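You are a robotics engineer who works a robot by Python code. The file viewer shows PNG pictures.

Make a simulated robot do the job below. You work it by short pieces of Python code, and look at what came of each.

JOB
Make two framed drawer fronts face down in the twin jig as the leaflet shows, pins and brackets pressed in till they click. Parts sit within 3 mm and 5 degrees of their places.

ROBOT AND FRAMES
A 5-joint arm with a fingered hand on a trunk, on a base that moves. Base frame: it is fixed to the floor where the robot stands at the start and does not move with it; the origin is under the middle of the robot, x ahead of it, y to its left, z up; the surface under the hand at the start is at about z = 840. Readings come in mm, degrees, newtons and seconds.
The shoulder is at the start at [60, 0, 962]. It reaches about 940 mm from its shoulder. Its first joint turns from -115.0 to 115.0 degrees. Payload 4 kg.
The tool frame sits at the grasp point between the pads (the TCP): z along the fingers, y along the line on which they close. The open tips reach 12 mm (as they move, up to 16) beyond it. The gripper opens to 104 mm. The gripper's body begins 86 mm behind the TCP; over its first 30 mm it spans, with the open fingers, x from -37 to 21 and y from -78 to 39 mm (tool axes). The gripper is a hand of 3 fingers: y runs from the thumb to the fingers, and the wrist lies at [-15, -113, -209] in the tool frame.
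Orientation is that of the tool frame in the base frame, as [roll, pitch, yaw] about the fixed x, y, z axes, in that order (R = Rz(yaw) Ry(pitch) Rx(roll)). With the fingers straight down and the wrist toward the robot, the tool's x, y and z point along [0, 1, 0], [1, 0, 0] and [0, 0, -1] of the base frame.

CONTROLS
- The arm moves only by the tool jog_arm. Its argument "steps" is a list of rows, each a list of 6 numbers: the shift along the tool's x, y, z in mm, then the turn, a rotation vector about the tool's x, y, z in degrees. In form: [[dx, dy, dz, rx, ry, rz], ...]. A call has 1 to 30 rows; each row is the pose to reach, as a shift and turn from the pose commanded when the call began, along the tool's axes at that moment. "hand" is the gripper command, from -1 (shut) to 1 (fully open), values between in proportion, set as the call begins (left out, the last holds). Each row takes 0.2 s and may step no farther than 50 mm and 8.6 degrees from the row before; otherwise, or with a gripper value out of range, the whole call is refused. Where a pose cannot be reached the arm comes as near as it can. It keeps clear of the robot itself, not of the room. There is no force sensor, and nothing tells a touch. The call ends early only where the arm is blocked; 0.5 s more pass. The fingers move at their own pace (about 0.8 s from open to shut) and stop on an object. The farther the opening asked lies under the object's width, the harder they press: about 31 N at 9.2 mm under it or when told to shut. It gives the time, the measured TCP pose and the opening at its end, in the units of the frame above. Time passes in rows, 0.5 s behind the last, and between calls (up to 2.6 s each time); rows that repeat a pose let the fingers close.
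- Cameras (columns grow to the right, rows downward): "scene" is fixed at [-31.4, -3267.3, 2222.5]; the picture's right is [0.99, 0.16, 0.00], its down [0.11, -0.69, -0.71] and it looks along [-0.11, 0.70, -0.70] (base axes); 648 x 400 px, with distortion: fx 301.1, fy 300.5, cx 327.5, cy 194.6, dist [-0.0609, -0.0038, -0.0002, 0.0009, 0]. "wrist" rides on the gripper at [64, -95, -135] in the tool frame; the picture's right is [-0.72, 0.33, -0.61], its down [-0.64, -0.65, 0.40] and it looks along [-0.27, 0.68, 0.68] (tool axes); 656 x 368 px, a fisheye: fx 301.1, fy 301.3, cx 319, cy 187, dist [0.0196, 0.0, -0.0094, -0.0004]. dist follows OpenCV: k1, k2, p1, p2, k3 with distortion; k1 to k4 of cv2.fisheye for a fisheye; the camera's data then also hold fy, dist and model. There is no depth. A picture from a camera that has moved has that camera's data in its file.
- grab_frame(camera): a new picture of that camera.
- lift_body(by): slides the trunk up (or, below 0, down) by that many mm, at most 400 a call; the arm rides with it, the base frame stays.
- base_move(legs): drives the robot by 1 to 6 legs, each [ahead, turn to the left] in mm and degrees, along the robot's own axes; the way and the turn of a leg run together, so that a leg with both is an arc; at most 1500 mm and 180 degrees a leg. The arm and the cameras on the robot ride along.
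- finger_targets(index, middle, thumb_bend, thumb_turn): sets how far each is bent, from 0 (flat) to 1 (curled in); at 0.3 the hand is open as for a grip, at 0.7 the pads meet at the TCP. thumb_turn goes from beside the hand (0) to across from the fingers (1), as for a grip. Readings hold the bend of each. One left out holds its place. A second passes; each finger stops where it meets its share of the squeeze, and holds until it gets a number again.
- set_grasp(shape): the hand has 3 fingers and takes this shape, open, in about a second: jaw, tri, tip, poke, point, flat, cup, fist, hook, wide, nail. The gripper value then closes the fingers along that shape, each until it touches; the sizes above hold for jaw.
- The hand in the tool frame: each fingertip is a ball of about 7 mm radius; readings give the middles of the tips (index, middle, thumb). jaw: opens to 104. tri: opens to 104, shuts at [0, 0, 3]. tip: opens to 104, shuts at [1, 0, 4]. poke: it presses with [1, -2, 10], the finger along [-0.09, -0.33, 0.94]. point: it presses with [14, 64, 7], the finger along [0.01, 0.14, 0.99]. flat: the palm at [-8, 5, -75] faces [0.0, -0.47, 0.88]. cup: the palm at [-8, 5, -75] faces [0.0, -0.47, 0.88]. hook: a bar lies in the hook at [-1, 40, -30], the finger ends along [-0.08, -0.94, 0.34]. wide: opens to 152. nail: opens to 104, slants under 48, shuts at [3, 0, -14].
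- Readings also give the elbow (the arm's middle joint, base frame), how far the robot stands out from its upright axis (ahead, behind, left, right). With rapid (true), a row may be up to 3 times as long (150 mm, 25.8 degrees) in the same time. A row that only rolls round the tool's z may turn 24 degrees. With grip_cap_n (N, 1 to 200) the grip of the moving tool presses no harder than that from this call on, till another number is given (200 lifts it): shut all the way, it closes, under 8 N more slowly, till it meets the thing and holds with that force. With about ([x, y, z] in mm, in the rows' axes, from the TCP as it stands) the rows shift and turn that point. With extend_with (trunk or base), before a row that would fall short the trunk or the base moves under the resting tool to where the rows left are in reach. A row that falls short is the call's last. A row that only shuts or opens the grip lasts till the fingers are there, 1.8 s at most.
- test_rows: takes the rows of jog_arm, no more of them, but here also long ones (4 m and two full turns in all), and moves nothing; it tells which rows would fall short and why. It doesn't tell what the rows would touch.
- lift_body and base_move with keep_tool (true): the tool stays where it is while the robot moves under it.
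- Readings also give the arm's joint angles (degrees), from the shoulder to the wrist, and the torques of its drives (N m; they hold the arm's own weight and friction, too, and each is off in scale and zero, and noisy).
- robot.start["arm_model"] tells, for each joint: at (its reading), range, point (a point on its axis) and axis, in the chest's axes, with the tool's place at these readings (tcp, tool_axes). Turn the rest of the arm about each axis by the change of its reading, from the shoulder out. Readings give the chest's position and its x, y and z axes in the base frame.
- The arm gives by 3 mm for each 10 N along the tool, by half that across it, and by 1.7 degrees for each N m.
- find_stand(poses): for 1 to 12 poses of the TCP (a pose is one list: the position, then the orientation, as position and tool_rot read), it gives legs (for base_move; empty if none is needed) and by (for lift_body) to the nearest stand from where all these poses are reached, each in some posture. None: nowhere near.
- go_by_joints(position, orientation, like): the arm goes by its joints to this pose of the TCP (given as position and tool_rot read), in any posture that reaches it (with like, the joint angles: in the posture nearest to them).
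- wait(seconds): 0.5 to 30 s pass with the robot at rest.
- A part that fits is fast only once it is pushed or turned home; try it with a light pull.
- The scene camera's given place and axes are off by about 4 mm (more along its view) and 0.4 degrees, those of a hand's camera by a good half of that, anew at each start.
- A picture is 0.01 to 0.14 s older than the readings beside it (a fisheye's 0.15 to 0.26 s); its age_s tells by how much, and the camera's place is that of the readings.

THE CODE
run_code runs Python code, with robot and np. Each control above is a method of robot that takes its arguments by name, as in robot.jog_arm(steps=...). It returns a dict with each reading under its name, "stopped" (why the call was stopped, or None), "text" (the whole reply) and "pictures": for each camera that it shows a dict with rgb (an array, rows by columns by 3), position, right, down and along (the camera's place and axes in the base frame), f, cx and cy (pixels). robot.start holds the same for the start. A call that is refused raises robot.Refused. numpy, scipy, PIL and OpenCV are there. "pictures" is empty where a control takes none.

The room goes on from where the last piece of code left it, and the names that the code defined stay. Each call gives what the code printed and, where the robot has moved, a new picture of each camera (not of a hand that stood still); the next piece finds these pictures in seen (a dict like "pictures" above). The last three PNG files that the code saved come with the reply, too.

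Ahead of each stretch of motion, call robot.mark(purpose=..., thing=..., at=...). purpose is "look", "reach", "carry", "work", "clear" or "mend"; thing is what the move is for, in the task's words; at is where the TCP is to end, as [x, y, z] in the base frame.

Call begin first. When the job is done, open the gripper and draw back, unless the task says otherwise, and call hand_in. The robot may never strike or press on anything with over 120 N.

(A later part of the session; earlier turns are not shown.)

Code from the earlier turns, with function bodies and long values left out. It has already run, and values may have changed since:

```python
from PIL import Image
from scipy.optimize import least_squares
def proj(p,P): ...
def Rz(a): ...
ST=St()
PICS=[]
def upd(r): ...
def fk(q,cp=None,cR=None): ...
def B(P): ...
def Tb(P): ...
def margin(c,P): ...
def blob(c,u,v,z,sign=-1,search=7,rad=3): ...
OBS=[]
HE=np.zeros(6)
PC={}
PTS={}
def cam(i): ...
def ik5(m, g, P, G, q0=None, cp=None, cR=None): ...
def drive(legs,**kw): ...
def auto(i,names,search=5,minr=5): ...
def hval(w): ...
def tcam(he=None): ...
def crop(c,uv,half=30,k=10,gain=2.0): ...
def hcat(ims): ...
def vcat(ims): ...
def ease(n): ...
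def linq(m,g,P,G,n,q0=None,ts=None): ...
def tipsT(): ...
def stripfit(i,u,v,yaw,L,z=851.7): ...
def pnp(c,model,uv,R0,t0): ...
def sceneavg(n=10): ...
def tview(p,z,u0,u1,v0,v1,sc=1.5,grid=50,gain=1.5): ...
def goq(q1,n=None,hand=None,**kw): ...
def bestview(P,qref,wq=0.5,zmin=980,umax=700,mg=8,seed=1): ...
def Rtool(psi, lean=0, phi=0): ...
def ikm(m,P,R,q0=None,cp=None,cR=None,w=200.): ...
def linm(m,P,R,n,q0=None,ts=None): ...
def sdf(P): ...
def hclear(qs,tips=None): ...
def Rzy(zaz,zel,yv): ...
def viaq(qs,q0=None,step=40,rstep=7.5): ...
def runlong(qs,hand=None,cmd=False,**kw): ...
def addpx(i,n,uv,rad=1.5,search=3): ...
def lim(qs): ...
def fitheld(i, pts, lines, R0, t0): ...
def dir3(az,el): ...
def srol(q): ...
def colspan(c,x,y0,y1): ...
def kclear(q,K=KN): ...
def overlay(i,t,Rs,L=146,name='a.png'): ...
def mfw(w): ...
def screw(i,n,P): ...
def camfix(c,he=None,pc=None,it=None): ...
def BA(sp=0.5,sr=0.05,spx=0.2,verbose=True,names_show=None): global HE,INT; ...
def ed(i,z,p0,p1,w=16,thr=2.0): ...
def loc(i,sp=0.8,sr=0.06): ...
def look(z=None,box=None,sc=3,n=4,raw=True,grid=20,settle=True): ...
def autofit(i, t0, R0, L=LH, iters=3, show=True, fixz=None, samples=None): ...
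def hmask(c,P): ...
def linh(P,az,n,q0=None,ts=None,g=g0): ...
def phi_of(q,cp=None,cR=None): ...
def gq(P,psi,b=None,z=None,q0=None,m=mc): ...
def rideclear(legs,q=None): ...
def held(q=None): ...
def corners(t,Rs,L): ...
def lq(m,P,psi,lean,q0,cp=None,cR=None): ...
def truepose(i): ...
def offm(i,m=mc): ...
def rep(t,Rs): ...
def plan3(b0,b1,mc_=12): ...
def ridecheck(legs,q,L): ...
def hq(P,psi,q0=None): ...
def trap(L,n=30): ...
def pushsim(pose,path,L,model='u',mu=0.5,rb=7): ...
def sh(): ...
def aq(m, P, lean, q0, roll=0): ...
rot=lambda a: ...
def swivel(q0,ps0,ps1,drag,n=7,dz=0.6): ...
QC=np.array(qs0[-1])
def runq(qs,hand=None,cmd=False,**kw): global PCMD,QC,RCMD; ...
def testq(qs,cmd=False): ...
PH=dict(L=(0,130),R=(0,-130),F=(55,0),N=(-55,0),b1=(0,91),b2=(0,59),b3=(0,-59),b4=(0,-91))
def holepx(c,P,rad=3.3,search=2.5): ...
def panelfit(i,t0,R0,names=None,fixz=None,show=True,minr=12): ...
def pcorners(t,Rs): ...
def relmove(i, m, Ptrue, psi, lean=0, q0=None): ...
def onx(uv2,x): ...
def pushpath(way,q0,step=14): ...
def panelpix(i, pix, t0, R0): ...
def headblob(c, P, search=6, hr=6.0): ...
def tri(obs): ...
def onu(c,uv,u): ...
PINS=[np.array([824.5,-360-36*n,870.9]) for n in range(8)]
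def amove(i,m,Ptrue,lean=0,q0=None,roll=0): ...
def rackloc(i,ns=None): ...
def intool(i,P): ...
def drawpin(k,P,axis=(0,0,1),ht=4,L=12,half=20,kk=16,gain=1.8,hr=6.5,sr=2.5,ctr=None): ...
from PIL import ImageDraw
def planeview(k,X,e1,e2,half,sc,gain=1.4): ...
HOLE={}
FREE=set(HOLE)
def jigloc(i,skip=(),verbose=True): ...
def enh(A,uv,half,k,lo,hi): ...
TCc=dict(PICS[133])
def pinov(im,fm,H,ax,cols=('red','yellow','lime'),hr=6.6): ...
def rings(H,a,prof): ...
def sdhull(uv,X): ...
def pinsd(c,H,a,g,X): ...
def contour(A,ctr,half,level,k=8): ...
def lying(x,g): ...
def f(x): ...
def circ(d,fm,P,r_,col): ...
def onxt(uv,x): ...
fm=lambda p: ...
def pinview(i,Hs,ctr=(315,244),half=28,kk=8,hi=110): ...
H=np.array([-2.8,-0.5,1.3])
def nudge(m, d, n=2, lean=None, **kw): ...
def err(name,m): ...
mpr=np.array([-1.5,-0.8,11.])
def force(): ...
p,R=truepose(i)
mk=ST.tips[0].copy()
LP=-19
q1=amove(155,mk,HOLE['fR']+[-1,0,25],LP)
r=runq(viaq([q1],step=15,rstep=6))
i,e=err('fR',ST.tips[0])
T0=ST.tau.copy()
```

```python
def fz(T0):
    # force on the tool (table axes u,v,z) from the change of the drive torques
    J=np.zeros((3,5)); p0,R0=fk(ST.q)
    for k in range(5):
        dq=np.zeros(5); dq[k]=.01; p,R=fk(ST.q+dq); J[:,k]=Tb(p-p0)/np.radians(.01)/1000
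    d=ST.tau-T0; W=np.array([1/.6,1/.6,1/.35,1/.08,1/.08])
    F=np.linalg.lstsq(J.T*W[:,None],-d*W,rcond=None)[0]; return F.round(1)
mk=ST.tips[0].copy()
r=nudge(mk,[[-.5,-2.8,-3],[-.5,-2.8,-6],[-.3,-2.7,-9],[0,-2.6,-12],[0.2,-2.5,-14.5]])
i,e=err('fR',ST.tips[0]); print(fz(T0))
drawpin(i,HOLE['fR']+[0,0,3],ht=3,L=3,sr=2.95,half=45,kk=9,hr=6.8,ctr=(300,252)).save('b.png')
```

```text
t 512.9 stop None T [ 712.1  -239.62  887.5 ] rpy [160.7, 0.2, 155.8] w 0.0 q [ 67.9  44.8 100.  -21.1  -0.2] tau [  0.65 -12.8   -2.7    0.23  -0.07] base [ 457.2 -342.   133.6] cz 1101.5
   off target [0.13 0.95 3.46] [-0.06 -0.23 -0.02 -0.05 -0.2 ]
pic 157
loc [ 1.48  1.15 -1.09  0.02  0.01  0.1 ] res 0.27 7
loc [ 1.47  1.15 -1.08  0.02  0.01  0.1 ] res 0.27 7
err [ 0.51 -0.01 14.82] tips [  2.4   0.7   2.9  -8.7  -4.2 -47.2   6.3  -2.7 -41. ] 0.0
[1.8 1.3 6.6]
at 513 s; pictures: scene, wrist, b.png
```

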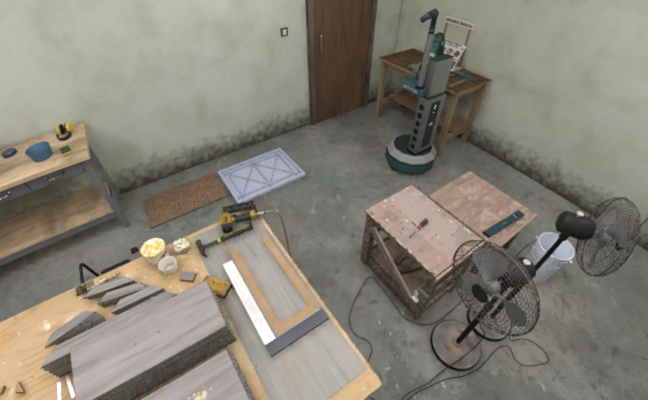

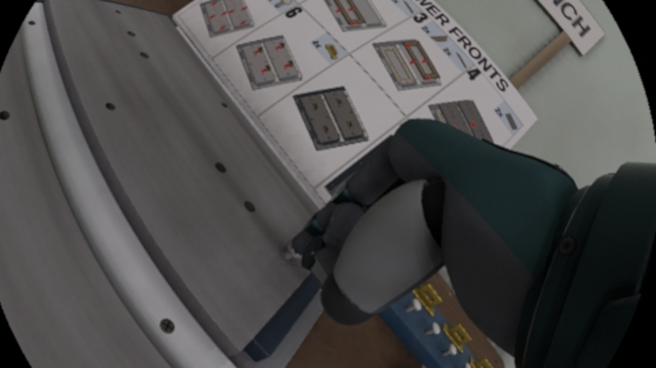

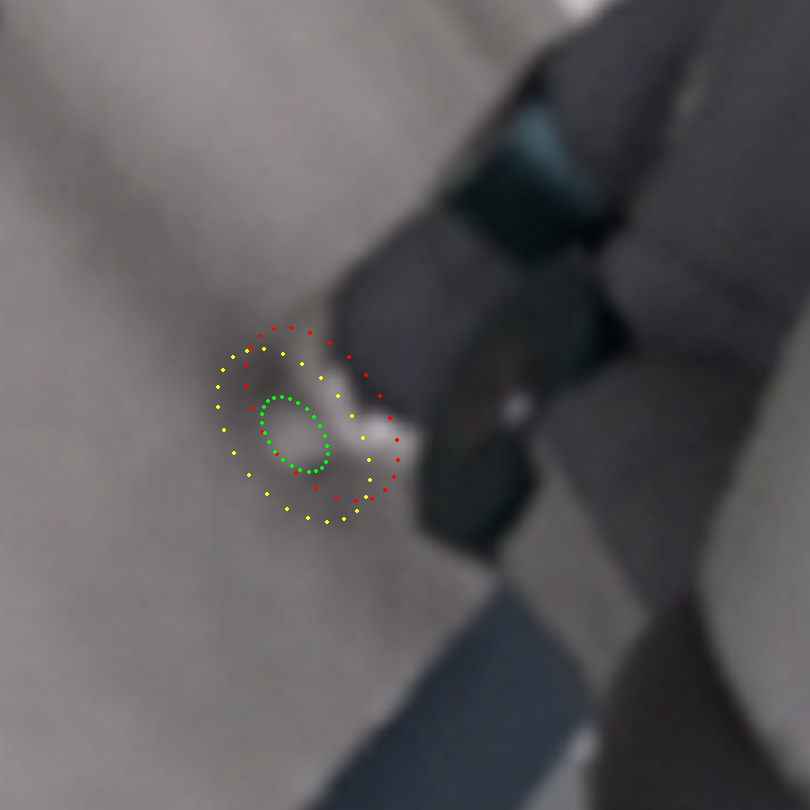

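```python
r=nudge(mk,[[-.3,0,-2],[-.3,0,-4],[-.3,0,-6]])
i,e=err('fR',ST.tips[0]); print(fz(T0))
drawpin(i,HOLE['fR']+[0,0,3],ht=3,L=3,sr=2.95,half=35,kk=11,hr=6.8,ctr=(300,252)).save('b.png')
```

```text
t 514.3 stop None T [ 712.85 -237.98  887.3 ] rpy [160.4, -0.2, 155.9] w 0.0 q [ 67.9  45.1 100.2 -21.9   0.1] tau [-0.33 -8.08 -0.6   1.54 -0.15] base [ 457.2 -342.   133.6] cz 1101.4
   off target [-0.47  0.41  6.85] [-0.05 -0.66  0.29 -0.21  0.1 ]
pic 158
loc [ 0.52  0.41 -0.83 -0.03 -0.02  0.08] res 0.13 7
loc [ 0.52  0.4  -0.82 -0.03 -0.03  0.08] res 0.13 7
err [-0.04  0.06 12.95] tips [  1.5   0.8   2.7  -8.7  -4.2 -47.2   6.3  -2.7 -41. ] 0.0
[ 3.5  0.1 11.9]
at 515 s; pictures: scene, wrist, b.png
```

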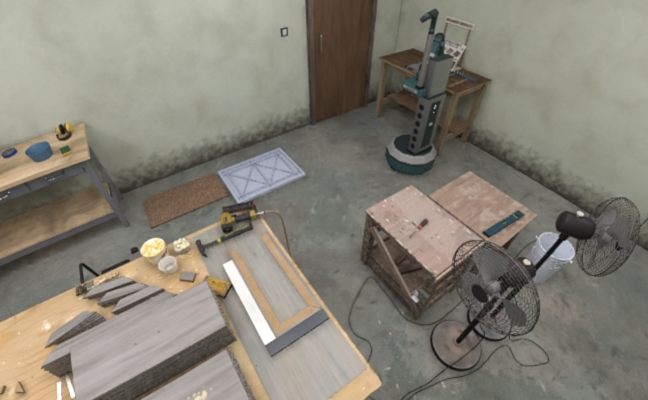

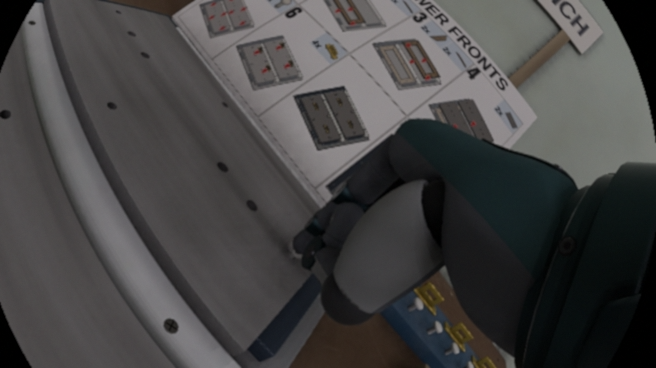

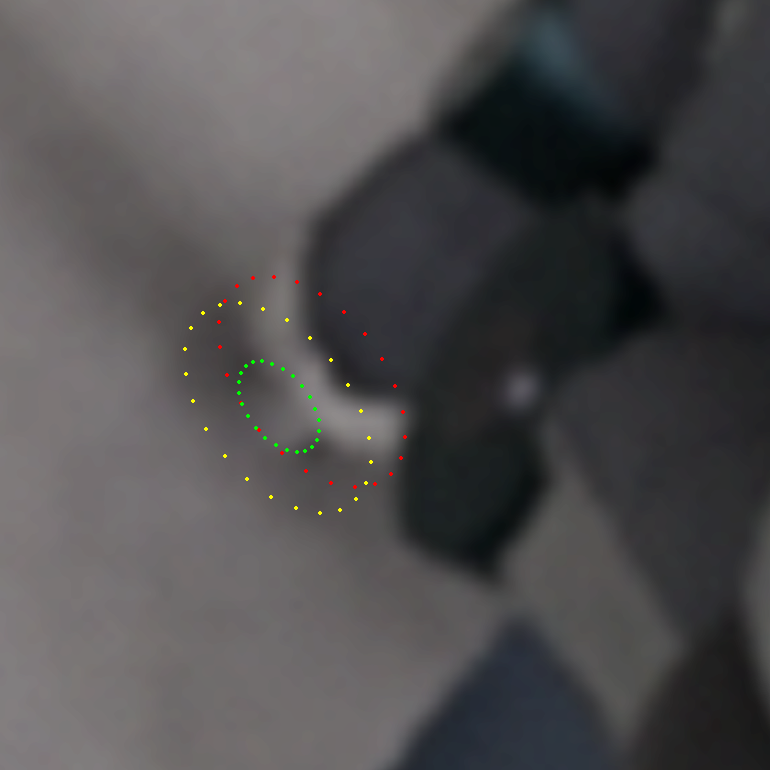

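```python
r=nudge(mk,[[0,0,-2.5],[0,0,-5],[0,0,-7.5],[0,0,-9]])
i,e=err('fR',ST.tips[0]); print(fz(T0))
drawpin(i,HOLE['fR']+[0,0,3],ht=3,L=3,sr=2.95,half=35,kk=11,hr=6.8,ctr=(300,252)).save('b.png')
```

```text
t 516.1 stop None T [ 712.57 -237.7   882.6 ] rpy [160.0, -0.2, 155.7] w 0.0 q [ 67.9  45.8 100.1 -22.8   0.2] tau [ 0.29 -3.85  2.28  2.69 -0.26] base [ 457.2 -342.   133.6] cz 1100.9
   off target [ 0.58  0.89 10.77] [-0.05 -1.12  0.46 -0.23  0.2 ]
pic 159
loc [ 0.89  0.61 -0.83 -0.01  0.06  0.09] res 0.18 7
loc [ 0.89  0.61 -0.83 -0.01  0.06  0.09] res 0.18 7
err [-1.18 -0.83  8.7 ] tips [  1.5   0.8   2.7  -8.7  -4.2 -47.2   6.3  -2.7 -41. ] 0.0
[ 2.6  2.4 18.6]
at 517 s; pictures: scene, wrist, b.png
```

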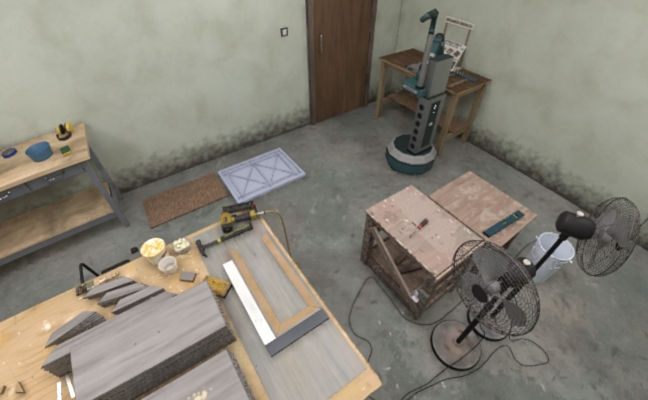

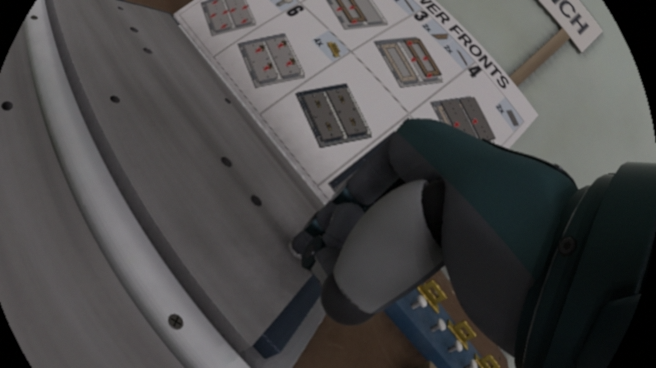

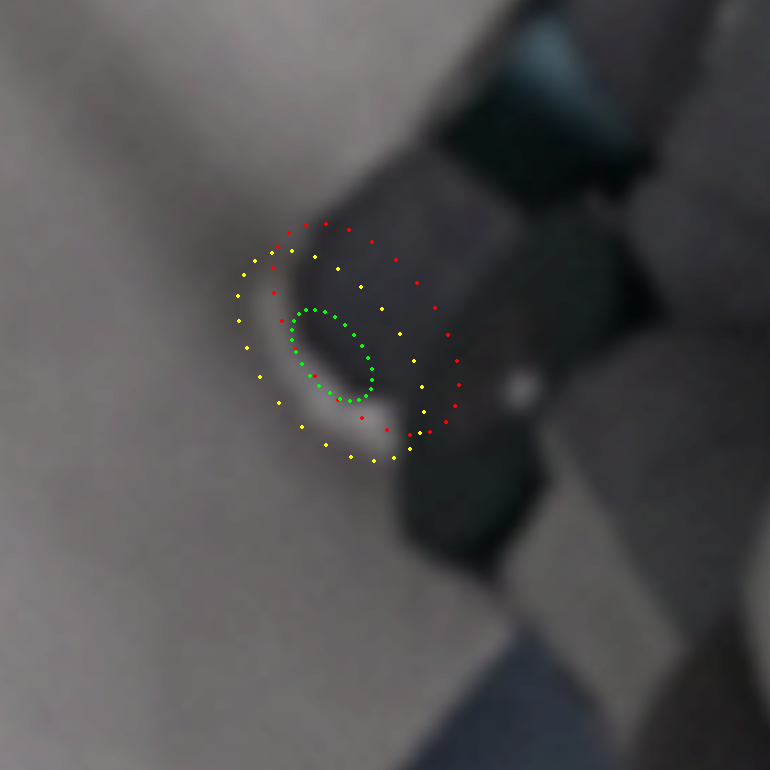

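```python
r=nudge(mk,[[.7,.5,-3],[.7,.5,-6]])
i,e=err('fR',ST.tips[0]); print(fz(T0))
robot.mark(purpose='clear',thing='pin',at=[float(x) for x in B(HOLE['fR']+[0,0,32])])
r=nudge(mk,[[0,0,6],[0,0,14],[0,0,24],[0,0,34],[0,0,40]])
FREE.discard('fR')
i,e=err('fR',ST.tips[0])
im=Image.new('RGB',(1344,672))
im.paste(drawpin(i,HOLE['fR']+[0,0,3],ht=3,L=3,sr=2.95,half=21,kk=16,hr=6.8),(0,0)); im.paste(drawpin(i,HOLE['fR']+[0,0,5],ht=3,L=5,sr=2.95,half=21,kk=16,hr=6.8),(672,0)); im.save('b.png')
```

```text
t 517.3 stop None T [ 712.   -237.57  880.7 ] rpy [159.4, -0.4, 155.6] w 0.0 q [ 67.9  46.2 100.2 -23.8   0.4] tau [-1.2   1.01  5.38  3.95 -0.3 ] base [ 457.2 -342.   133.6] cz 1101.5
   off target [ 0.77  0.91 15.75] [-0.03 -1.59  0.97 -0.77  0.4 ]
pic 160
loc [ 0.92 -0.19 -1.31  0.    0.17  0.1 ] res 0.31 7
loc [ 0.91 -0.19 -1.3  -0.    0.16  0.1 ] res 0.3 7
err [-1.81 -0.48  6.9 ] tips [  2.1  -0.1   3.1  -8.7  -4.2 -47.2   6.3  -2.7 -41. ] 0.0
[ 3.6  0.7 25.5]
t 519.2 stop None T [ 710.55 -239.93  905.3 ] rpy [160.8, -0.1, 155.6] w 0.0 q [ 68.   42.3 100.9 -19.3   0. ] tau [ -0.42 -16.82  -6.56  -1.02   0.07] base [ 457.2 -342.   133.6] cz 1101.4
   off target [-0.38 -1.94 -0.49] [ 0.07 -0.43  0.62 -0.28  0.  ]
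pic 161
loc [ 1.43  0.63 -0.91  0.06  0.02  0.01] res 0.12 7
loc [ 1.42  0.62 -0.9   0.06  0.02  0.01] res 0.12 7
err [-4.52 -2.6  31.67] tips [  3.   -1.7   1.6  -8.7  -4.2 -47.2   6.3  -2.7 -41. ] 0.0
at 520 s; pictures: scene, wrist, b.png
```

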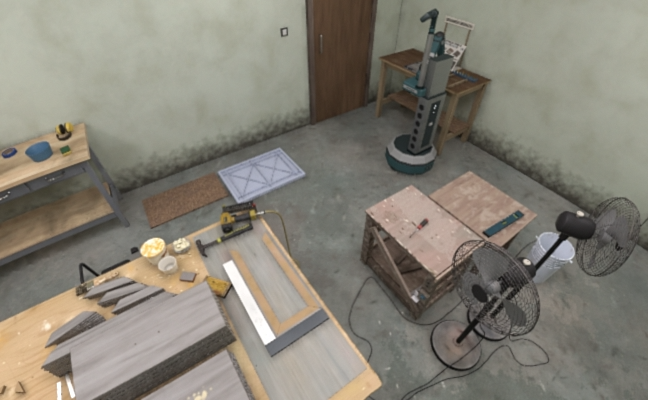

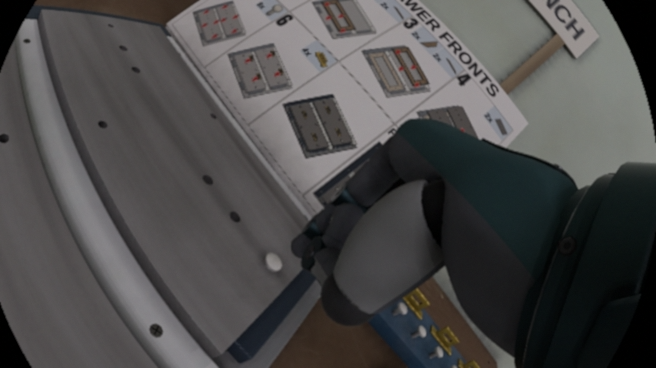

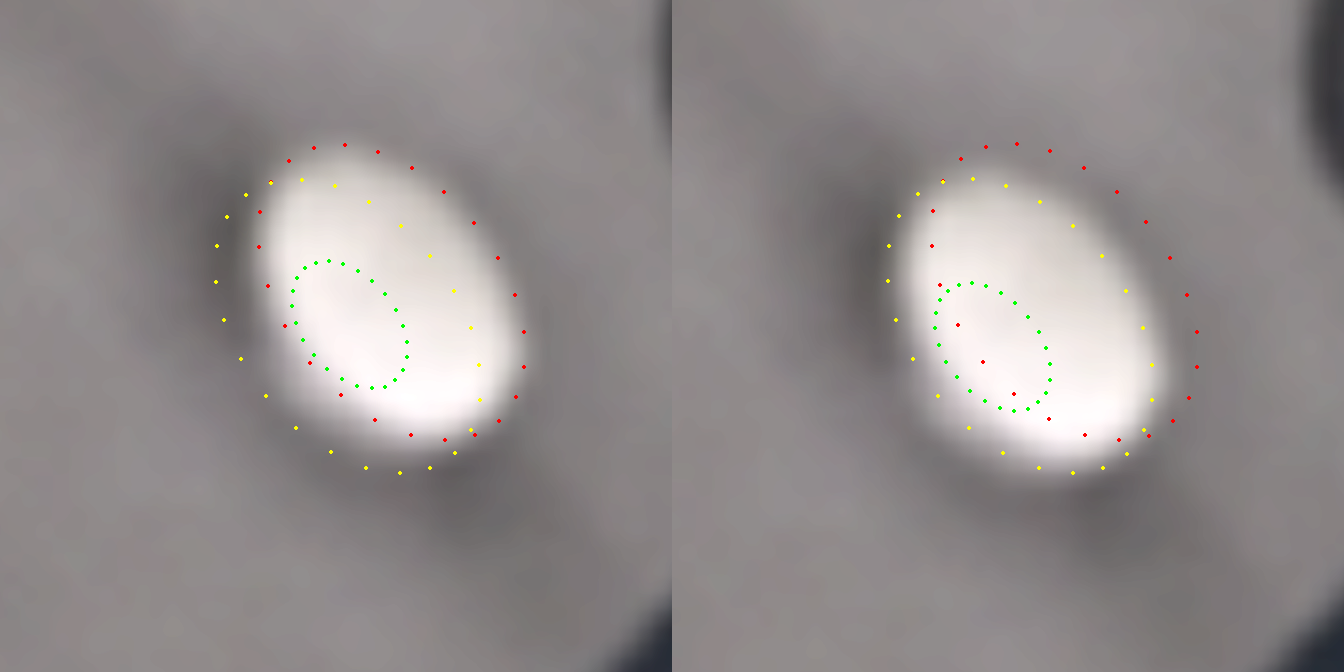

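```python
SCR={k:Tb(PTS[k]) for k in('mL','mR','fL','fR')}
ks=[123,124,133,134,135,150,151,152,153,155,156,161]
obs=[]
for k in ks:
    c=cam(k)
    for n,P in list(HOLE.items())+[('s'+a,b) for a,b in SCR.items()]:
        if n=='fR' and k>=149: continue
        if margin(c,B(P)[None])[0]<8: continue
        b=blob(c,P[0],P[1],P[2],-1,2.5,4 if n[1]=='b' else 3)
        if b is not None and b[2]>13 and np.isfinite(b[0]).all() and np.linalg.norm(b[1]-P[:2])<2: obs.append((k,n,b[0]))
print(len(obs))
def unpack(x):
    X={}
    for j,nm in enumerate('nf'):
        t_=np.array([x[4*j],x[4*j+1],871.2+x[4*j+3]]); R_=Rz(x[4*j+2])
        for k,(a,b) in PH.items(): X[nm+k]=t_+R_@[a,b,0]
    for j,n in enumerate(SCR): X['s'+n]=SCR[n]+x[8+3*j:11+3*j]
    return X
x0=np.r_[537.5,-105.3,.12,0,714.55,-105.3,.15,0,np.zeros(12),np.concatenate([PC.get(k,np.zeros(6)) for k in ks])]
def f(x):
    X=unpack(x); C={k:camfix(PICS[k],HE,x[20+6*j:26+6*j]) for j,k in enumerate(ks)}
    return np.r_[np.concatenate([(proj(C[k],B(X[n]))-uv)/.15 for k,n,uv in obs]),x[8:20]/1.,(x[20:].reshape(-1,6)/([2]*3+[.15]*3)).ravel(),x[3]/.2,x[7]/.2,(x[4]-714.55)/.2,(x[5]+105.3)/.2,(x[6]-.15)/.02]
rr=least_squares(f,x0,loss='soft_l1'); print(rr.x[:8],rr.x[8:20].reshape(4,3),np.abs(rr.fun[:2*len(obs)]*.15).max(),(rr.fun[:2*len(obs)]*.15).std())
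X=unpack(rr.x)
for n in X: HOLE[n]=X[n]; PTS['h'+n]=B(X[n])
FREE|={'smL','smR','sfL','sfR'}
for n in range(8): PTS['rh%d'%n]=B(PINS[n]-[0,0,12.4])
```

```text
92
[ 538.19 -105.32    0.14   -0.03  714.45 -105.3     0.15    0.15] [[-0.03 -0.44  0.39]
 [ 0.11  0.06 -0.52]
 [-0.17  0.04 -0.22]
 [-0.    0.    0.  ]] 0.3206946011874834 0.10655725314729639
at 520 s; pictures: none, as the robot has not moved
```

```python
mpin=np.array([-2.7,-0.4,3.6]); LEAN=1.0; ZG=868.6
def rackloc(i,n,verbose=False):
    for it in range(2):
        c=cam(i); OBS[:]=[o for o in OBS if not(o[0]==i)]
        for k in range(8):
            if k<n:
                if margin(c,B(PINS[k])[None])[0]<8: continue
                b=headblob(c,PINS[k],4,6.5)
                if b is not None and b[2]>50: OBS.append((i,'pin%d'%k,b[0],None))
        if n<4:
            for nm in sorted(FREE):
                P=HOLE[nm]
                if margin(c,B(P)[None])[0]<6 or np.linalg.norm(B(P)-c['position'])>300: continue
                b=blob(c,P[0],P[1],P[2],-1,5 if it==0 else 2,4 if nm[1]=='b' else 3)
                if b is not None and b[2]>12 and np.isfinite(b[0]).all(): OBS.append((i,'h'+nm,b[0],None))
        loc(i,2,.15)
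def rackerr(n):
    i=look(None,raw=False,n=3); rackloc(i,n); p,R=truepose(i); e=Tb(p+R@mpin)-[*PINS[n][:2],ZG]
    b=headblob(cam(i),PINS[n],3,6.5); print('err',e,'head',(b[1]-PINS[n][:2]),round(b[2]),'lean %.1f'%np.degrees(np.arcsin(-R[2,1])),'tips',ST.tips.ravel(),ST.w); return i,e
def tohover(n,via,q0=None):
    robot.mark(purpose='reach',thing='pin',at=[float(x) for x in B([*PINS[n][:2],ZG+3.6])])
    qs=[];q=ST.q
    for P in via+[PINS[n]+[0,0,22],PINS[n]+[0,0,8]]:
        q=aq(mpin,P,LEAN,q); qs.append(q)
    qq=viaq(qs[:-1],step=38); qq=qq[:-1]+viaq(qs[-2:],qq[-2],step=10)
    return runq(qq,hand=hval(20),grip_cap_n=200)
robot.mark(purpose='reach',thing='pin',at=[float(x) for x in B([*PINS[5][:2],ZG+3.6])])
qa=aq(mpin,[745,-330,920],-4,ST.q)
r=runq(viaq([qa],step=35)); r=upd(robot.set_grasp(shape='jaw'))
r=tohover(5,[[805,-490,908]]); i,e=rackerr(5)
```

```text
t 521.2 stop None T [ 745.08 -325.68  924.9 ] rpy [176.0, 0.1, 147.8] w 0.0 q [75.9 42.4 88.   8.6  0. ] tau [ -0.49 -17.65  -7.03  -0.98   0.02] base [ 457.2 -342.   133.6] cz 1101.4
   off target [ 0.76 -0.43  0.93] [ 0.06  0.   -0.19  0.2   0.  ]
t 525.7 stop None T [ 824.72 -536.74  880.4 ] rpy [-178.8, 0.0, 130.3] w 19.0 q [93.4 57.6 64.9 21.7 -0.1] tau [ -0.49 -21.24  -7.5   -0.91   0.03] base [ 457.2 -342.   133.6] cz 1101.4
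   off target [-1.06  0.59 -1.51] [-0.04  0.05  0.1   0.06 -0.1 ]
pic 162
loc [-1.13 -1.07  0.09  0.03  0.06 -0.18] res 0.13 5
loc [-1.14 -1.06  0.09  0.03  0.06 -0.18] res 0.14 5
err [-1.66  0.78 10.48] head [ 1.04 -0.  ] 46 lean 1.2 tips [  6.   17.1   4.1 -10.8  16.5   2.   -0.3 -17.9   2.9] 19.0
at 526 s; pictures: scene, wrist
```

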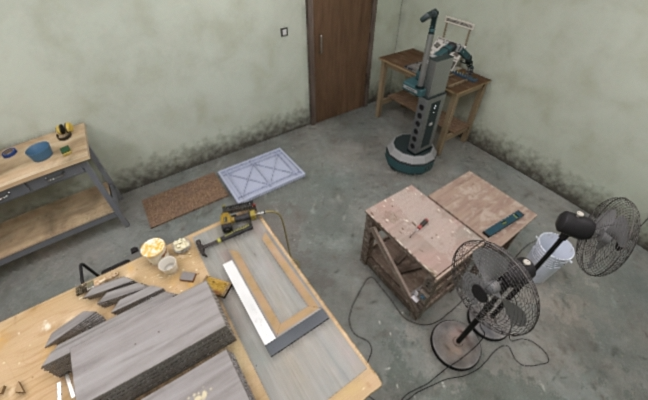

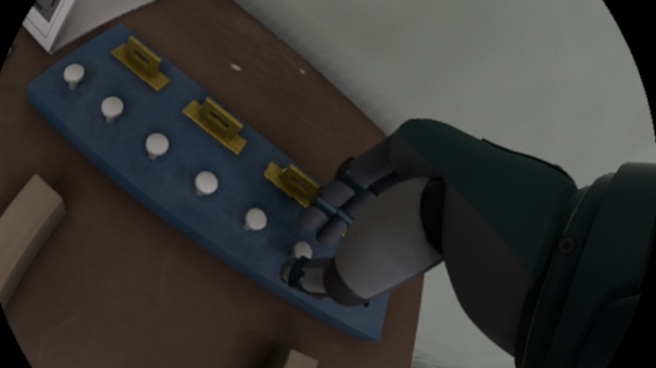

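```python
def descend(e,m):
    n=max(2,int(round(e[2]/3.5))); t=np.linspace(0,1,n+1)[1:]; s=np.clip(t*2,0,1)
    return nudge(m,np.c_[-e[0]*s,-e[1]*s,-e[2]*t])
r=descend(e,mpin); i,e=rackerr(5)
```

```text
t 527.3 stop None T [ 826.51 -538.33  870.6 ] rpy [-178.8, 0.1, 130.2] w 19.0 q [93.6 59.  64.  21.2 -0.2] tau [ -0.69 -20.97  -7.79  -0.9    0.07] base [ 457.2 -342.   133.6] cz 1101.4
   off target [-0.71 -1.4  -1.42] [ 0.1   0.13 -0.09  0.17 -0.2 ]
pic 163
loc [-0.13 -0.    0.3   0.07  0.07 -0.11] res 0.07 5
loc [-0.14  0.01  0.3   0.07  0.07 -0.11] res 0.07 5
err [ 0.47 -1.55  0.01] head [ 0.41 -0.4 ] 70 lean 1.2 tips [  6.   17.1   4.1 -10.8  16.5   2.   -0.3 -17.9   2.9] 19.0
at 528 s; pictures: scene, wrist
```

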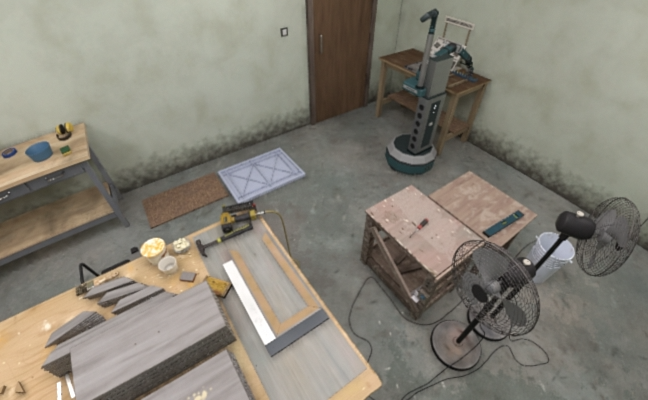

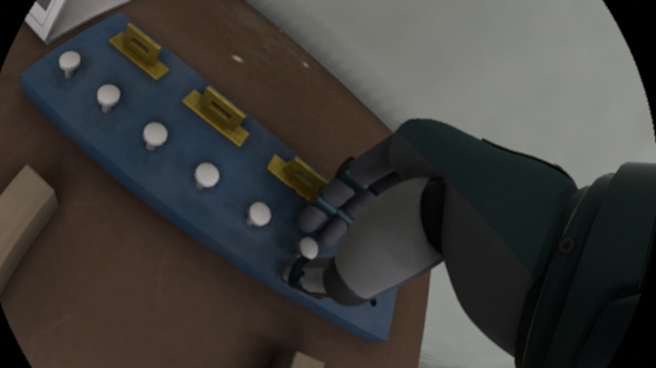

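```python
def closepin(n):
    r=nudge(mpin,[[0,0,0]]*3,hand=-1,grip_cap_n=4)
    i,e=rackerr(n); return i,e
r=nudge(mpin,[[-.2,0.9,0]]); i,e=rackerr(5)
if np.abs(e[:2]).max()<0.9 and abs(e[2])<0.7:
    i,e=closepin(5)
    im=Image.new('RGB',(1344,672)); im.paste(pinview(146,[H],(300,252),28,12),(0,0)); im.paste(pinview(i,[H],(300,252),28,12),(672,0)); im.save('a.png')
```

```text
t 528.3 stop None T [ 826.21 -537.06  870.9 ] rpy [-178.8, 0.1, 130.3] w 19.0 q [93.5 59.  64.  21.1 -0.1] tau [ -0.76 -20.64  -7.88  -0.78   0.08] base [ 457.2 -342.   133.6] cz 1101.4
   off target [-0.1  -0.93 -1.13] [ 0.07  0.17 -0.18  0.12 -0.1 ]
pic 164
loc [-0.3   0.    0.25  0.06  0.06 -0.08] res 0.15 5
loc [-0.3   0.01  0.25  0.06  0.06 -0.08] res 0.15 5
err [ 0.32 -0.05 -0.29] head [ 0.43 -0.24] 68 lean 1.2 tips [  6.   17.1   4.1 -10.8  16.5   2.   -0.3 -17.9   2.9] 19.0
t 530.3 stop None T [ 825.92 -536.79  871.8 ] rpy [-178.8, 0.0, 130.3] w 5.1 q [93.4 58.8 64.3 21.  -0.1] tau [ -0.76 -21.1   -7.31  -0.8    0.07] base [ 457.2 -342.   133.6] cz 1101.4
   off target [-0.75  0.3  -0.59] [-0.03 -0.03  0.12  0.02 -0.1 ]
pic 165
loc [ 0.97 -0.82  0.55  0.06  0.04 -0.18] res 0.06 5
loc [ 0.98 -0.82  0.54  0.06  0.05 -0.18] res 0.06 5
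err [-0.26  0.22  0.32] head [ 2.97 -2.8 ] 10 lean 1.1 tips [  6.8   6.6   4.1 -11.   11.1   3.9  -0.3 -10.7   3.4] 4.3
at 531 s; pictures: scene, wrist, a.png
```

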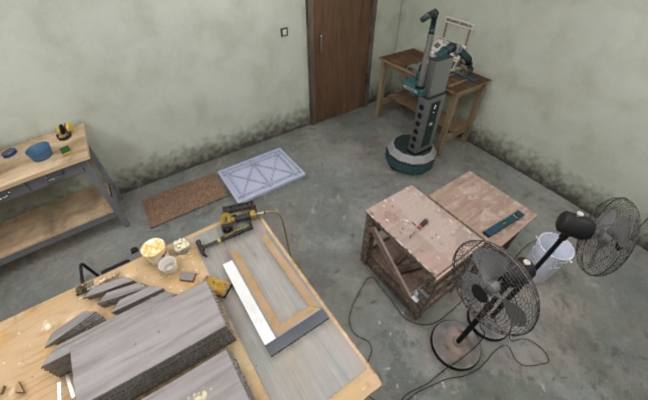

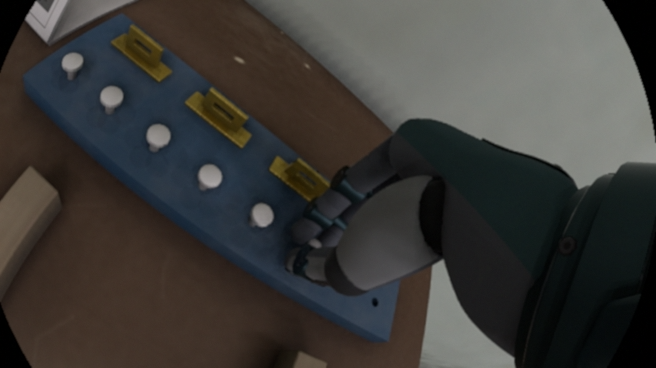

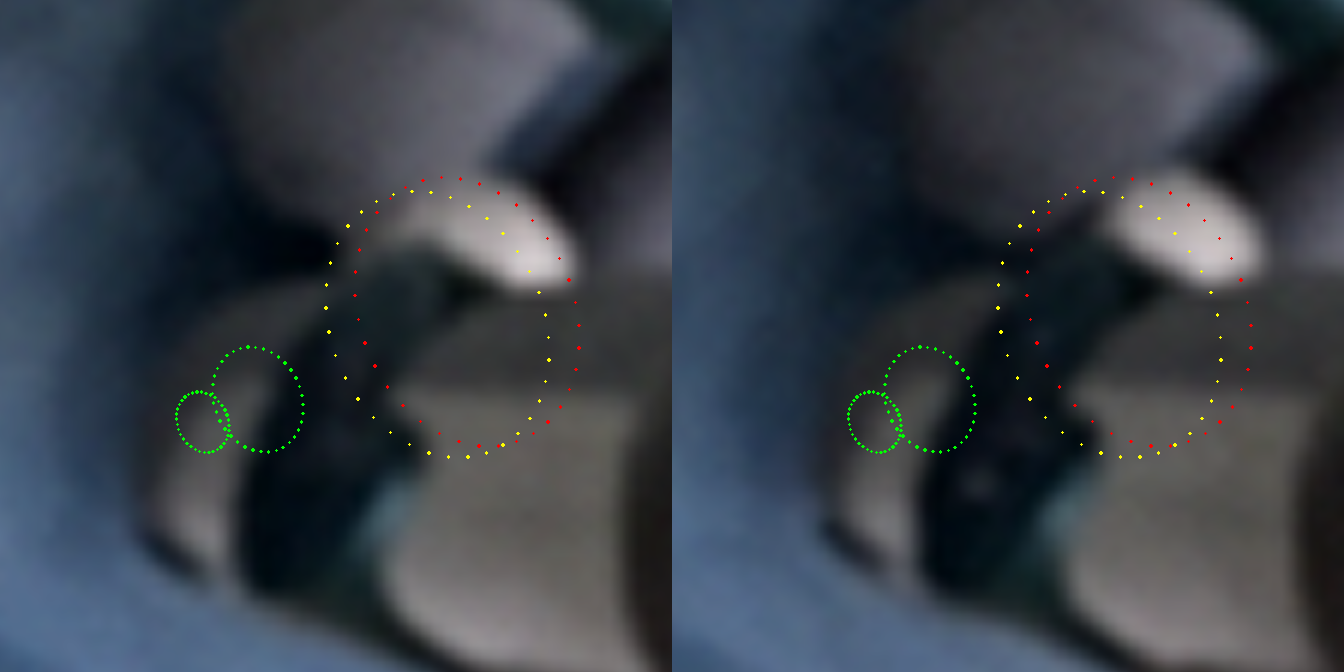

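```python
robot.mark(purpose='carry',thing='pin',at=[float(x) for x in B([*PINS[5][:2],903])])
r=nudge(mpin,[[0,0,1.5],[0,0,4],[0,0,7]]); i,e=rackerr(5)
def cmp3(a,b,c,hi=80):
    im=Image.new('RGB',(1344,448))
    for k,j in enumerate((a,b,c)): im.paste(pinview(j,[H],(305,250),20,11.2,hi),(448*k,0))
    im.save('a.png')
cmp3(147,165,i)
```

```text
t 531.8 stop None T [ 825.86 -537.71  879.1 ] rpy [-178.8, 0.1, 130.3] w 4.6 q [93.5 58.1 64.4 21.6 -0.2] tau [ -0.62 -20.73  -8.04  -0.74   0.05] base [ 457.2 -342.   133.6] cz 1101.4
   off target [-1.   -1.   -0.51] [ 0.07 -0.05  0.16  0.01 -0.2 ]
pic 166
loc [-0.32 -0.71  0.09  0.02  0.04 -0.11] res 0.16 5
loc [-0.33 -0.71  0.09  0.02  0.04 -0.11] res 0.16 5
err [-0.34 -0.84  7.24] head [-2.93  4.6 ] 0 lean 1.1 tips [  6.8   6.6   4.1 -11.   11.1   3.9   0.3 -10.    4. ] 4.6
at 532 s; pictures: scene, wrist, a.png
```

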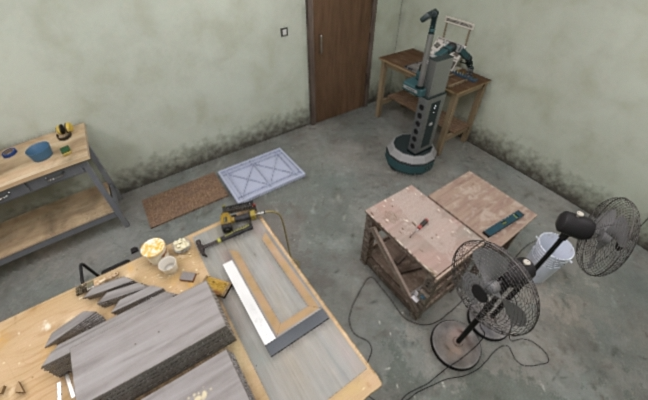

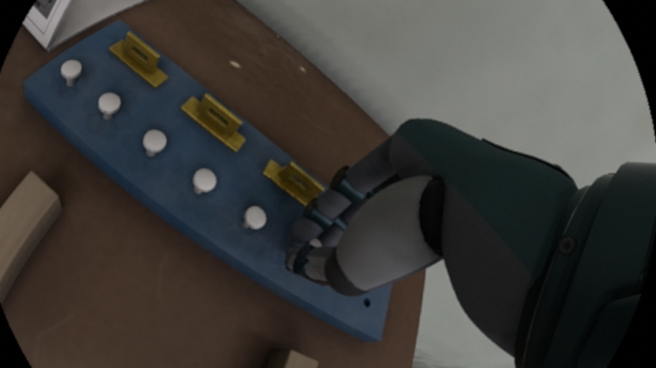

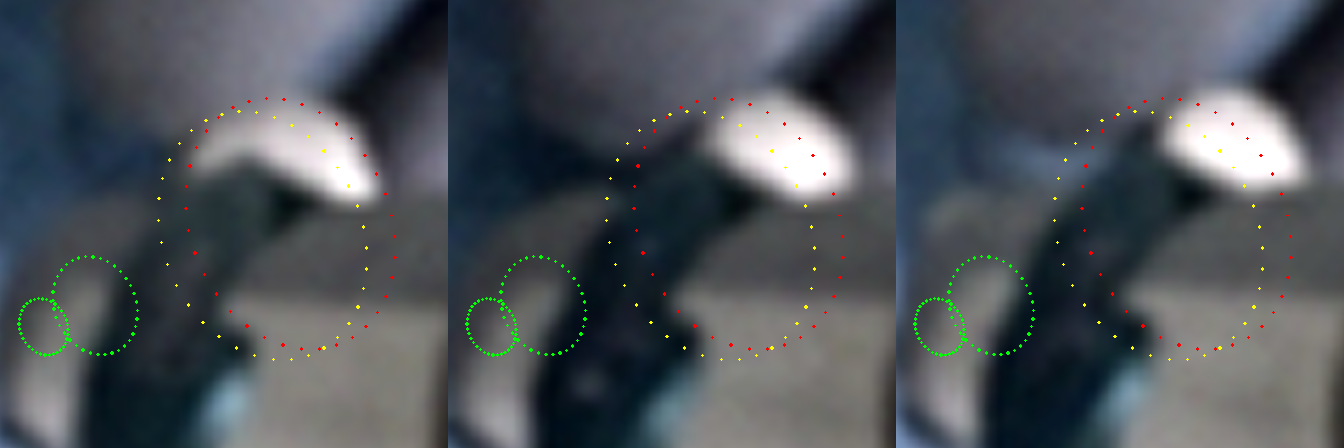

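```python
j=look(None,raw=False,n=12,settle=False); rackloc(j,5)
ctr=(302,250); half=24;kk=14
fm=lambda p:((np.array(p)-[ctr[0]-half,ctr[1]-half])*kk-.5)
Hh=intool(j,PINS[5]-[0,0,12.4]); print(Hh,ST.tips,ST.w)
a=enh(PICS[j]['rgb'],ctr,half,kk,10,70); b=pinov(enh(PICS[j]['rgb'],ctr,half,kk,10,120),fm,[-4.3,0,-0.8],[.27,.05,1],hr=6.8)
d=ImageDraw.Draw(b)
for x in fm(proj(TCc,rings(Hh,[0,0,1],[(3.25,0)]))): d.ellipse([x[0]-1.5,x[1]-1.5,x[0]+1.5,x[1]+1.5],fill='cyan')
im=Image.new('RGB',(1344,672)); im.paste(a,(0,0)); im.paste(b,(672,0)); im.save('a.png')
```

```text
pic 167
loc [-0.32 -0.71  0.09  0.02  0.04 -0.11] res 0.15 5
loc [-0.33 -0.71  0.09  0.02  0.04 -0.11] res 0.16 5
[-1.83  0.23 20.93] [[  6.8   6.6   4.1]
 [-11.   11.1   3.9]
 [  0.3 -10.    4. ]] 4.6
at 532 s; pictures: a.png
```

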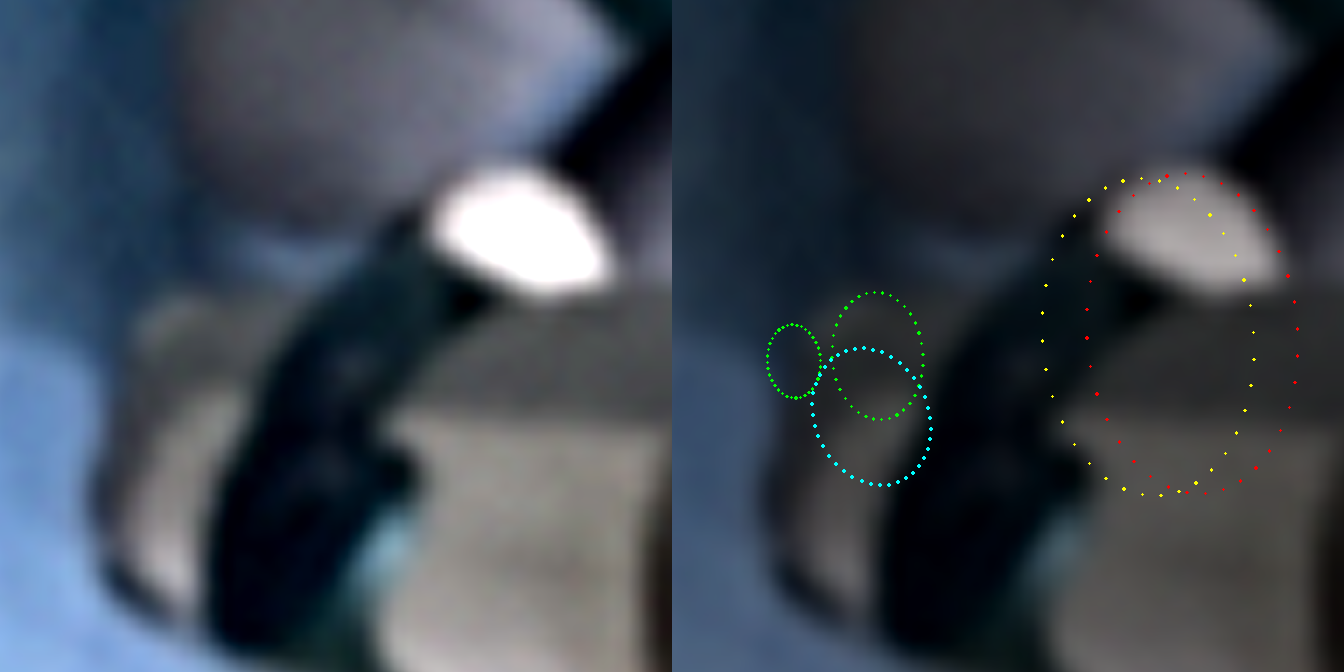

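```python
r=nudge(mpin,[[0,0,2],[0,0,7],[0,0,14],[0,0,20]]); i=look(None,raw=False,n=10); print(ST.tips,ST.w)
a=enh(PICS[i]['rgb'],ctr,half,kk,10,100); b=enh(PICS[167]['rgb'],ctr,half,kk,10,100)
im=Image.new('RGB',(1344,672)); im.paste(a,(0,0)); im.paste(b,(672,0)); im.save('a.png')
```

```text
t 533.5 stop None T [ 826.92 -537.19  897.3 ] rpy [-178.8, 0.1, 130.3] w 5.7 q [93.5 56.4 64.3 23.5 -0.1] tau [ -0.68 -21.37  -7.96  -0.77   0.05] base [ 457.2 -342.   133.6] cz 1101.4
   off target [-0.95 -0.92 -1.54] [ 0.07  0.08  0.04  0.09 -0.1 ]
pic 168
[[  6.8   6.6   4.1]
 [-11.   11.1   3.9]
 [  0.1 -10.6   2.7]] 5.6
at 534 s; pictures: scene, wrist, a.png
```

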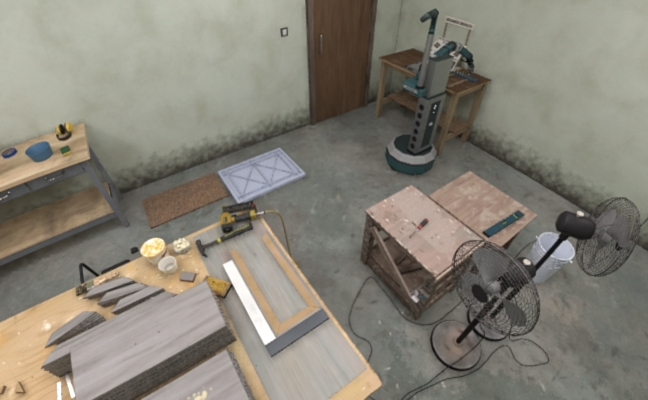

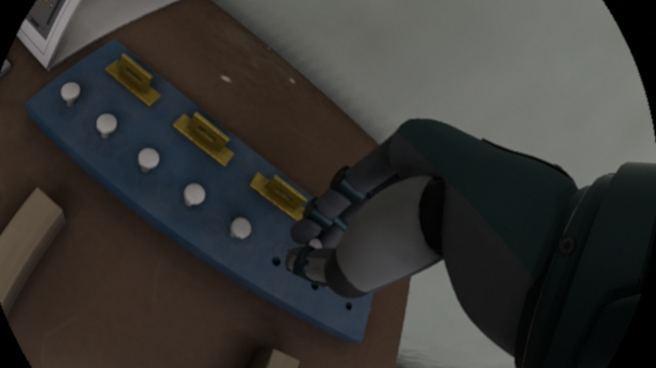

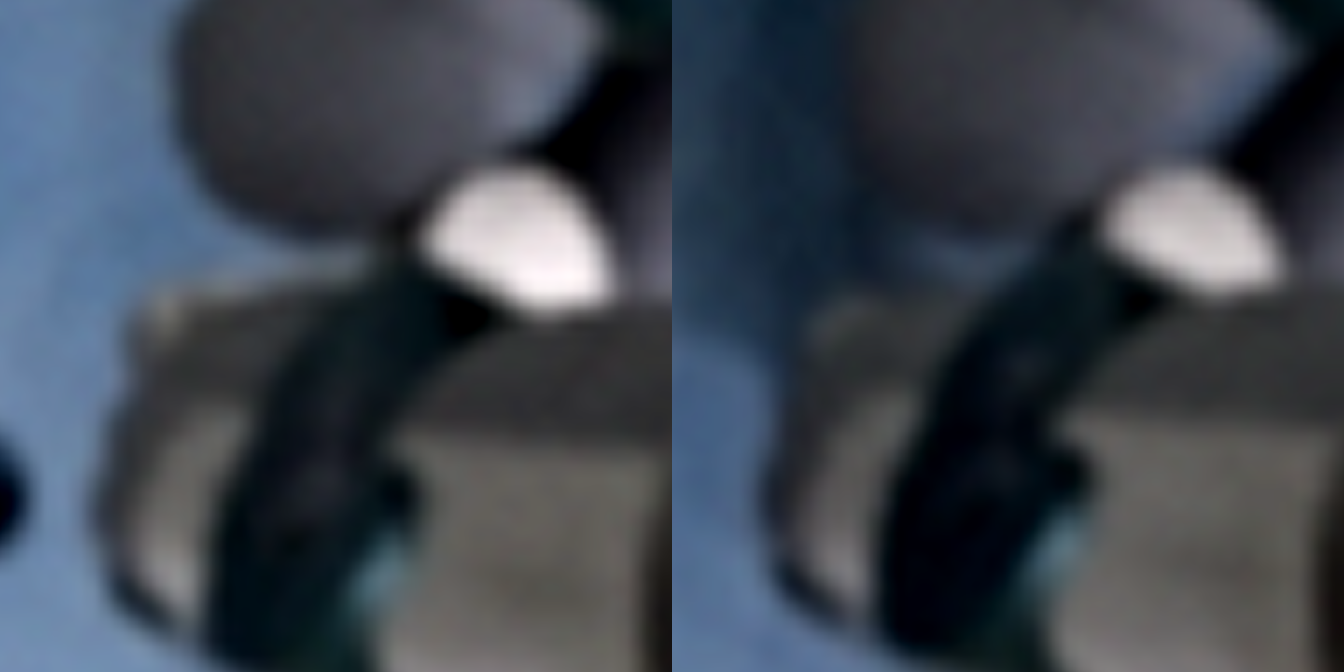

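```python
SHP=[(2.95,3),(2.95,21.7),(2.7,23),(2.1,23.9),(1.2,24.6)]
def fitpin(head,shank,ctr=(302,250),half=24,kk=14,x0=(-4.3,0,-1,.27,.05),prior=(-3.5,0.2),sp=1.0,pic=None):
    g=lambda P:(np.array(P,float)+.5)/kk+[ctr[0]-half,ctr[1]-half]
    Xh=g(head); Xs=g(shank) if len(shank) else None
    def f(x):
        a=np.array([x[3],x[4],1.]); a/=np.linalg.norm(a); Hc=x[:3]+a*1.5
        r=[sdhull(proj(TCc,rings(x[:3],a,[(6.65,0.2)])),Xh)/.3]
        if Xs is not None: r.append(sdhull(proj(TCc,rings(x[:3],a,SHP)),Xs)/.3)
        r.append((Hc[:2]-prior)/sp); return np.concatenate(r)
    rr=least_squares(f,x0); x=rr.x; a=np.array([x[3],x[4],1.]); a/=np.linalg.norm(a); C=np.linalg.inv(rr.jac.T@rr.jac)
    print('head',x[:3],'axis',a,'tilt %.1f'%np.degrees(np.arccos(a[2])),'tip',x[:3]+24.7*a,'sd',np.sqrt(np.diag(C)),'res',rr.fun.round(1))
    if pic is not None:
        fm=lambda p:((np.array(p)-[ctr[0]-half,ctr[1]-half])*kk-.5)
        pinov(enh(PICS[pic]['rgb'],ctr,half,kk,10,100),fm,x[:3],a).save('a.png')
    return x[:3],a
Hp,ap=fitpin([(420,240),(445,195),(480,168),(520,162),(560,180),(595,225),(615,285)],[(360,252),(270,270),(195,285),(150,298),(127,325),(122,355)],pic=168)
```

```text
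head [-4.32  1.29  0.08] axis [0.21 0.08 0.97] tilt 12.9 tip [ 0.83  3.23 24.16] sd [0.48 0.77 0.99 0.01 0.01] res [-0.8 -0.7 -0.3  0.  -0.  -0.8 -1.3  2.7  0.8 -0.9 -0.9 -0.4 -0.1 -0.5  1.2]
at 534 s; pictures: a.png
```

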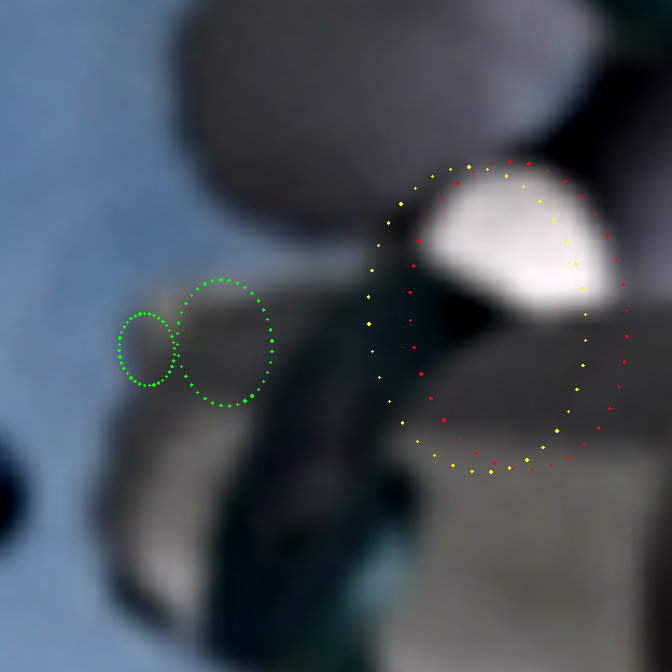

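```python
DOWN=np.array([0,0,-1.])
def vq(m,g,P,q0):
    q,e=ik5(m,np.array(g)/np.linalg.norm(g),B(P),DOWN,q0); assert e<.3,(e,q); return q
def vnudge(m,g,D,**kw):
    p,R=fk(QC); Pc=Tb(p+R@m); G=R@(np.array(g)/np.linalg.norm(g)); qs=[];q=QC
    for x in np.atleast_2d(D):
        q,e=ik5(m,np.array(g)/np.linalg.norm(g),B(Pc+x),G,q); assert e<.3; qs.append(q)
    return runq(qs,cmd=True,**kw)
def carry(name,m,g,h=6,via=None):
    P=HOLE[name]; robot.mark(purpose='carry',thing='pin',at=[float(x) for x in B(P+[0,0,18])])
    p,R=fk(ST.q); P0=Tb(p+R@m); d=P0-P; d[2]=0; L=np.linalg.norm(d); d/=L; qs=[];q=ST.q
    for X in ([P0-d*50+[0,0,897-P0[2]]] if via is None else via)+[P+d*45+[0,0,26],P+d*4+[0,0,h+8]]:
        q=vq(m,g,X,q); qs.append(q)
    qe=vq(m,g,P+[0,0,h],q); qq=viaq(qs,step=38); qq=qq+[qe]
    return runlong(qq)
mtip=np.array([1.4,2.4,22.7]); gp=np.array([.19,.06,1])
r=carry('nN',mtip,gp); i,e=err('nN',mtip)
def holeview(i,name,m,hi=110,kk=14):
    ctr=(298,250); half=24; fm=lambda p:((np.array(p)-[ctr[0]-half,ctr[1]-half])*kk-.5)
    a=enh(PICS[i]['rgb'],ctr,half,kk,10,hi); b=a.copy(); d=ImageDraw.Draw(b)
    for x in fm(proj(cam(i),rings(B(HOLE[name]),DOWN,[(3.25,0)]))): d.ellipse([x[0]-1.5,x[1]-1.5,x[0]+1.5,x[1]+1.5],fill='cyan')
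    circ(d,fm,m-2.9*gp/np.linalg.norm(gp),2.9,'lime')
    im=Image.new('RGB',(1344,672)); im.paste(a,(0,0)); im.paste(b,(672,0)); im.save('a.png')
holeview(i,'nN',mtip)
```

```text
t 538.3 stop None T [ 481.38 -104.12  900.  ] rpy [-176.6, 10.7, -165.0] w 5.7 q [ 44.3  31.3 111.    2.6 -19. ] tau [ -1.12 -14.06  -5.9   -0.85   0.11] base [ 457.2 -342.   133.6] cz 1101.4
   off target [ 0.04  0.47 -0.2 ] [-0.03  0.08 -0.06 -0.05 -0.05]
pic 169
loc [ 1.31 -0.57 -0.75 -0.03 -0.02 -0.03] res 0.01 1
loc [ 1.31 -0.57 -0.75 -0.03 -0.02 -0.03] res 0.01 1
err [0.63 1.37 6.48] tips [  6.2   6.1   3.7 -11.   11.1   3.9   0.1 -10.6   2.7] 5.7
at 539 s; pictures: scene, wrist, a.png
```

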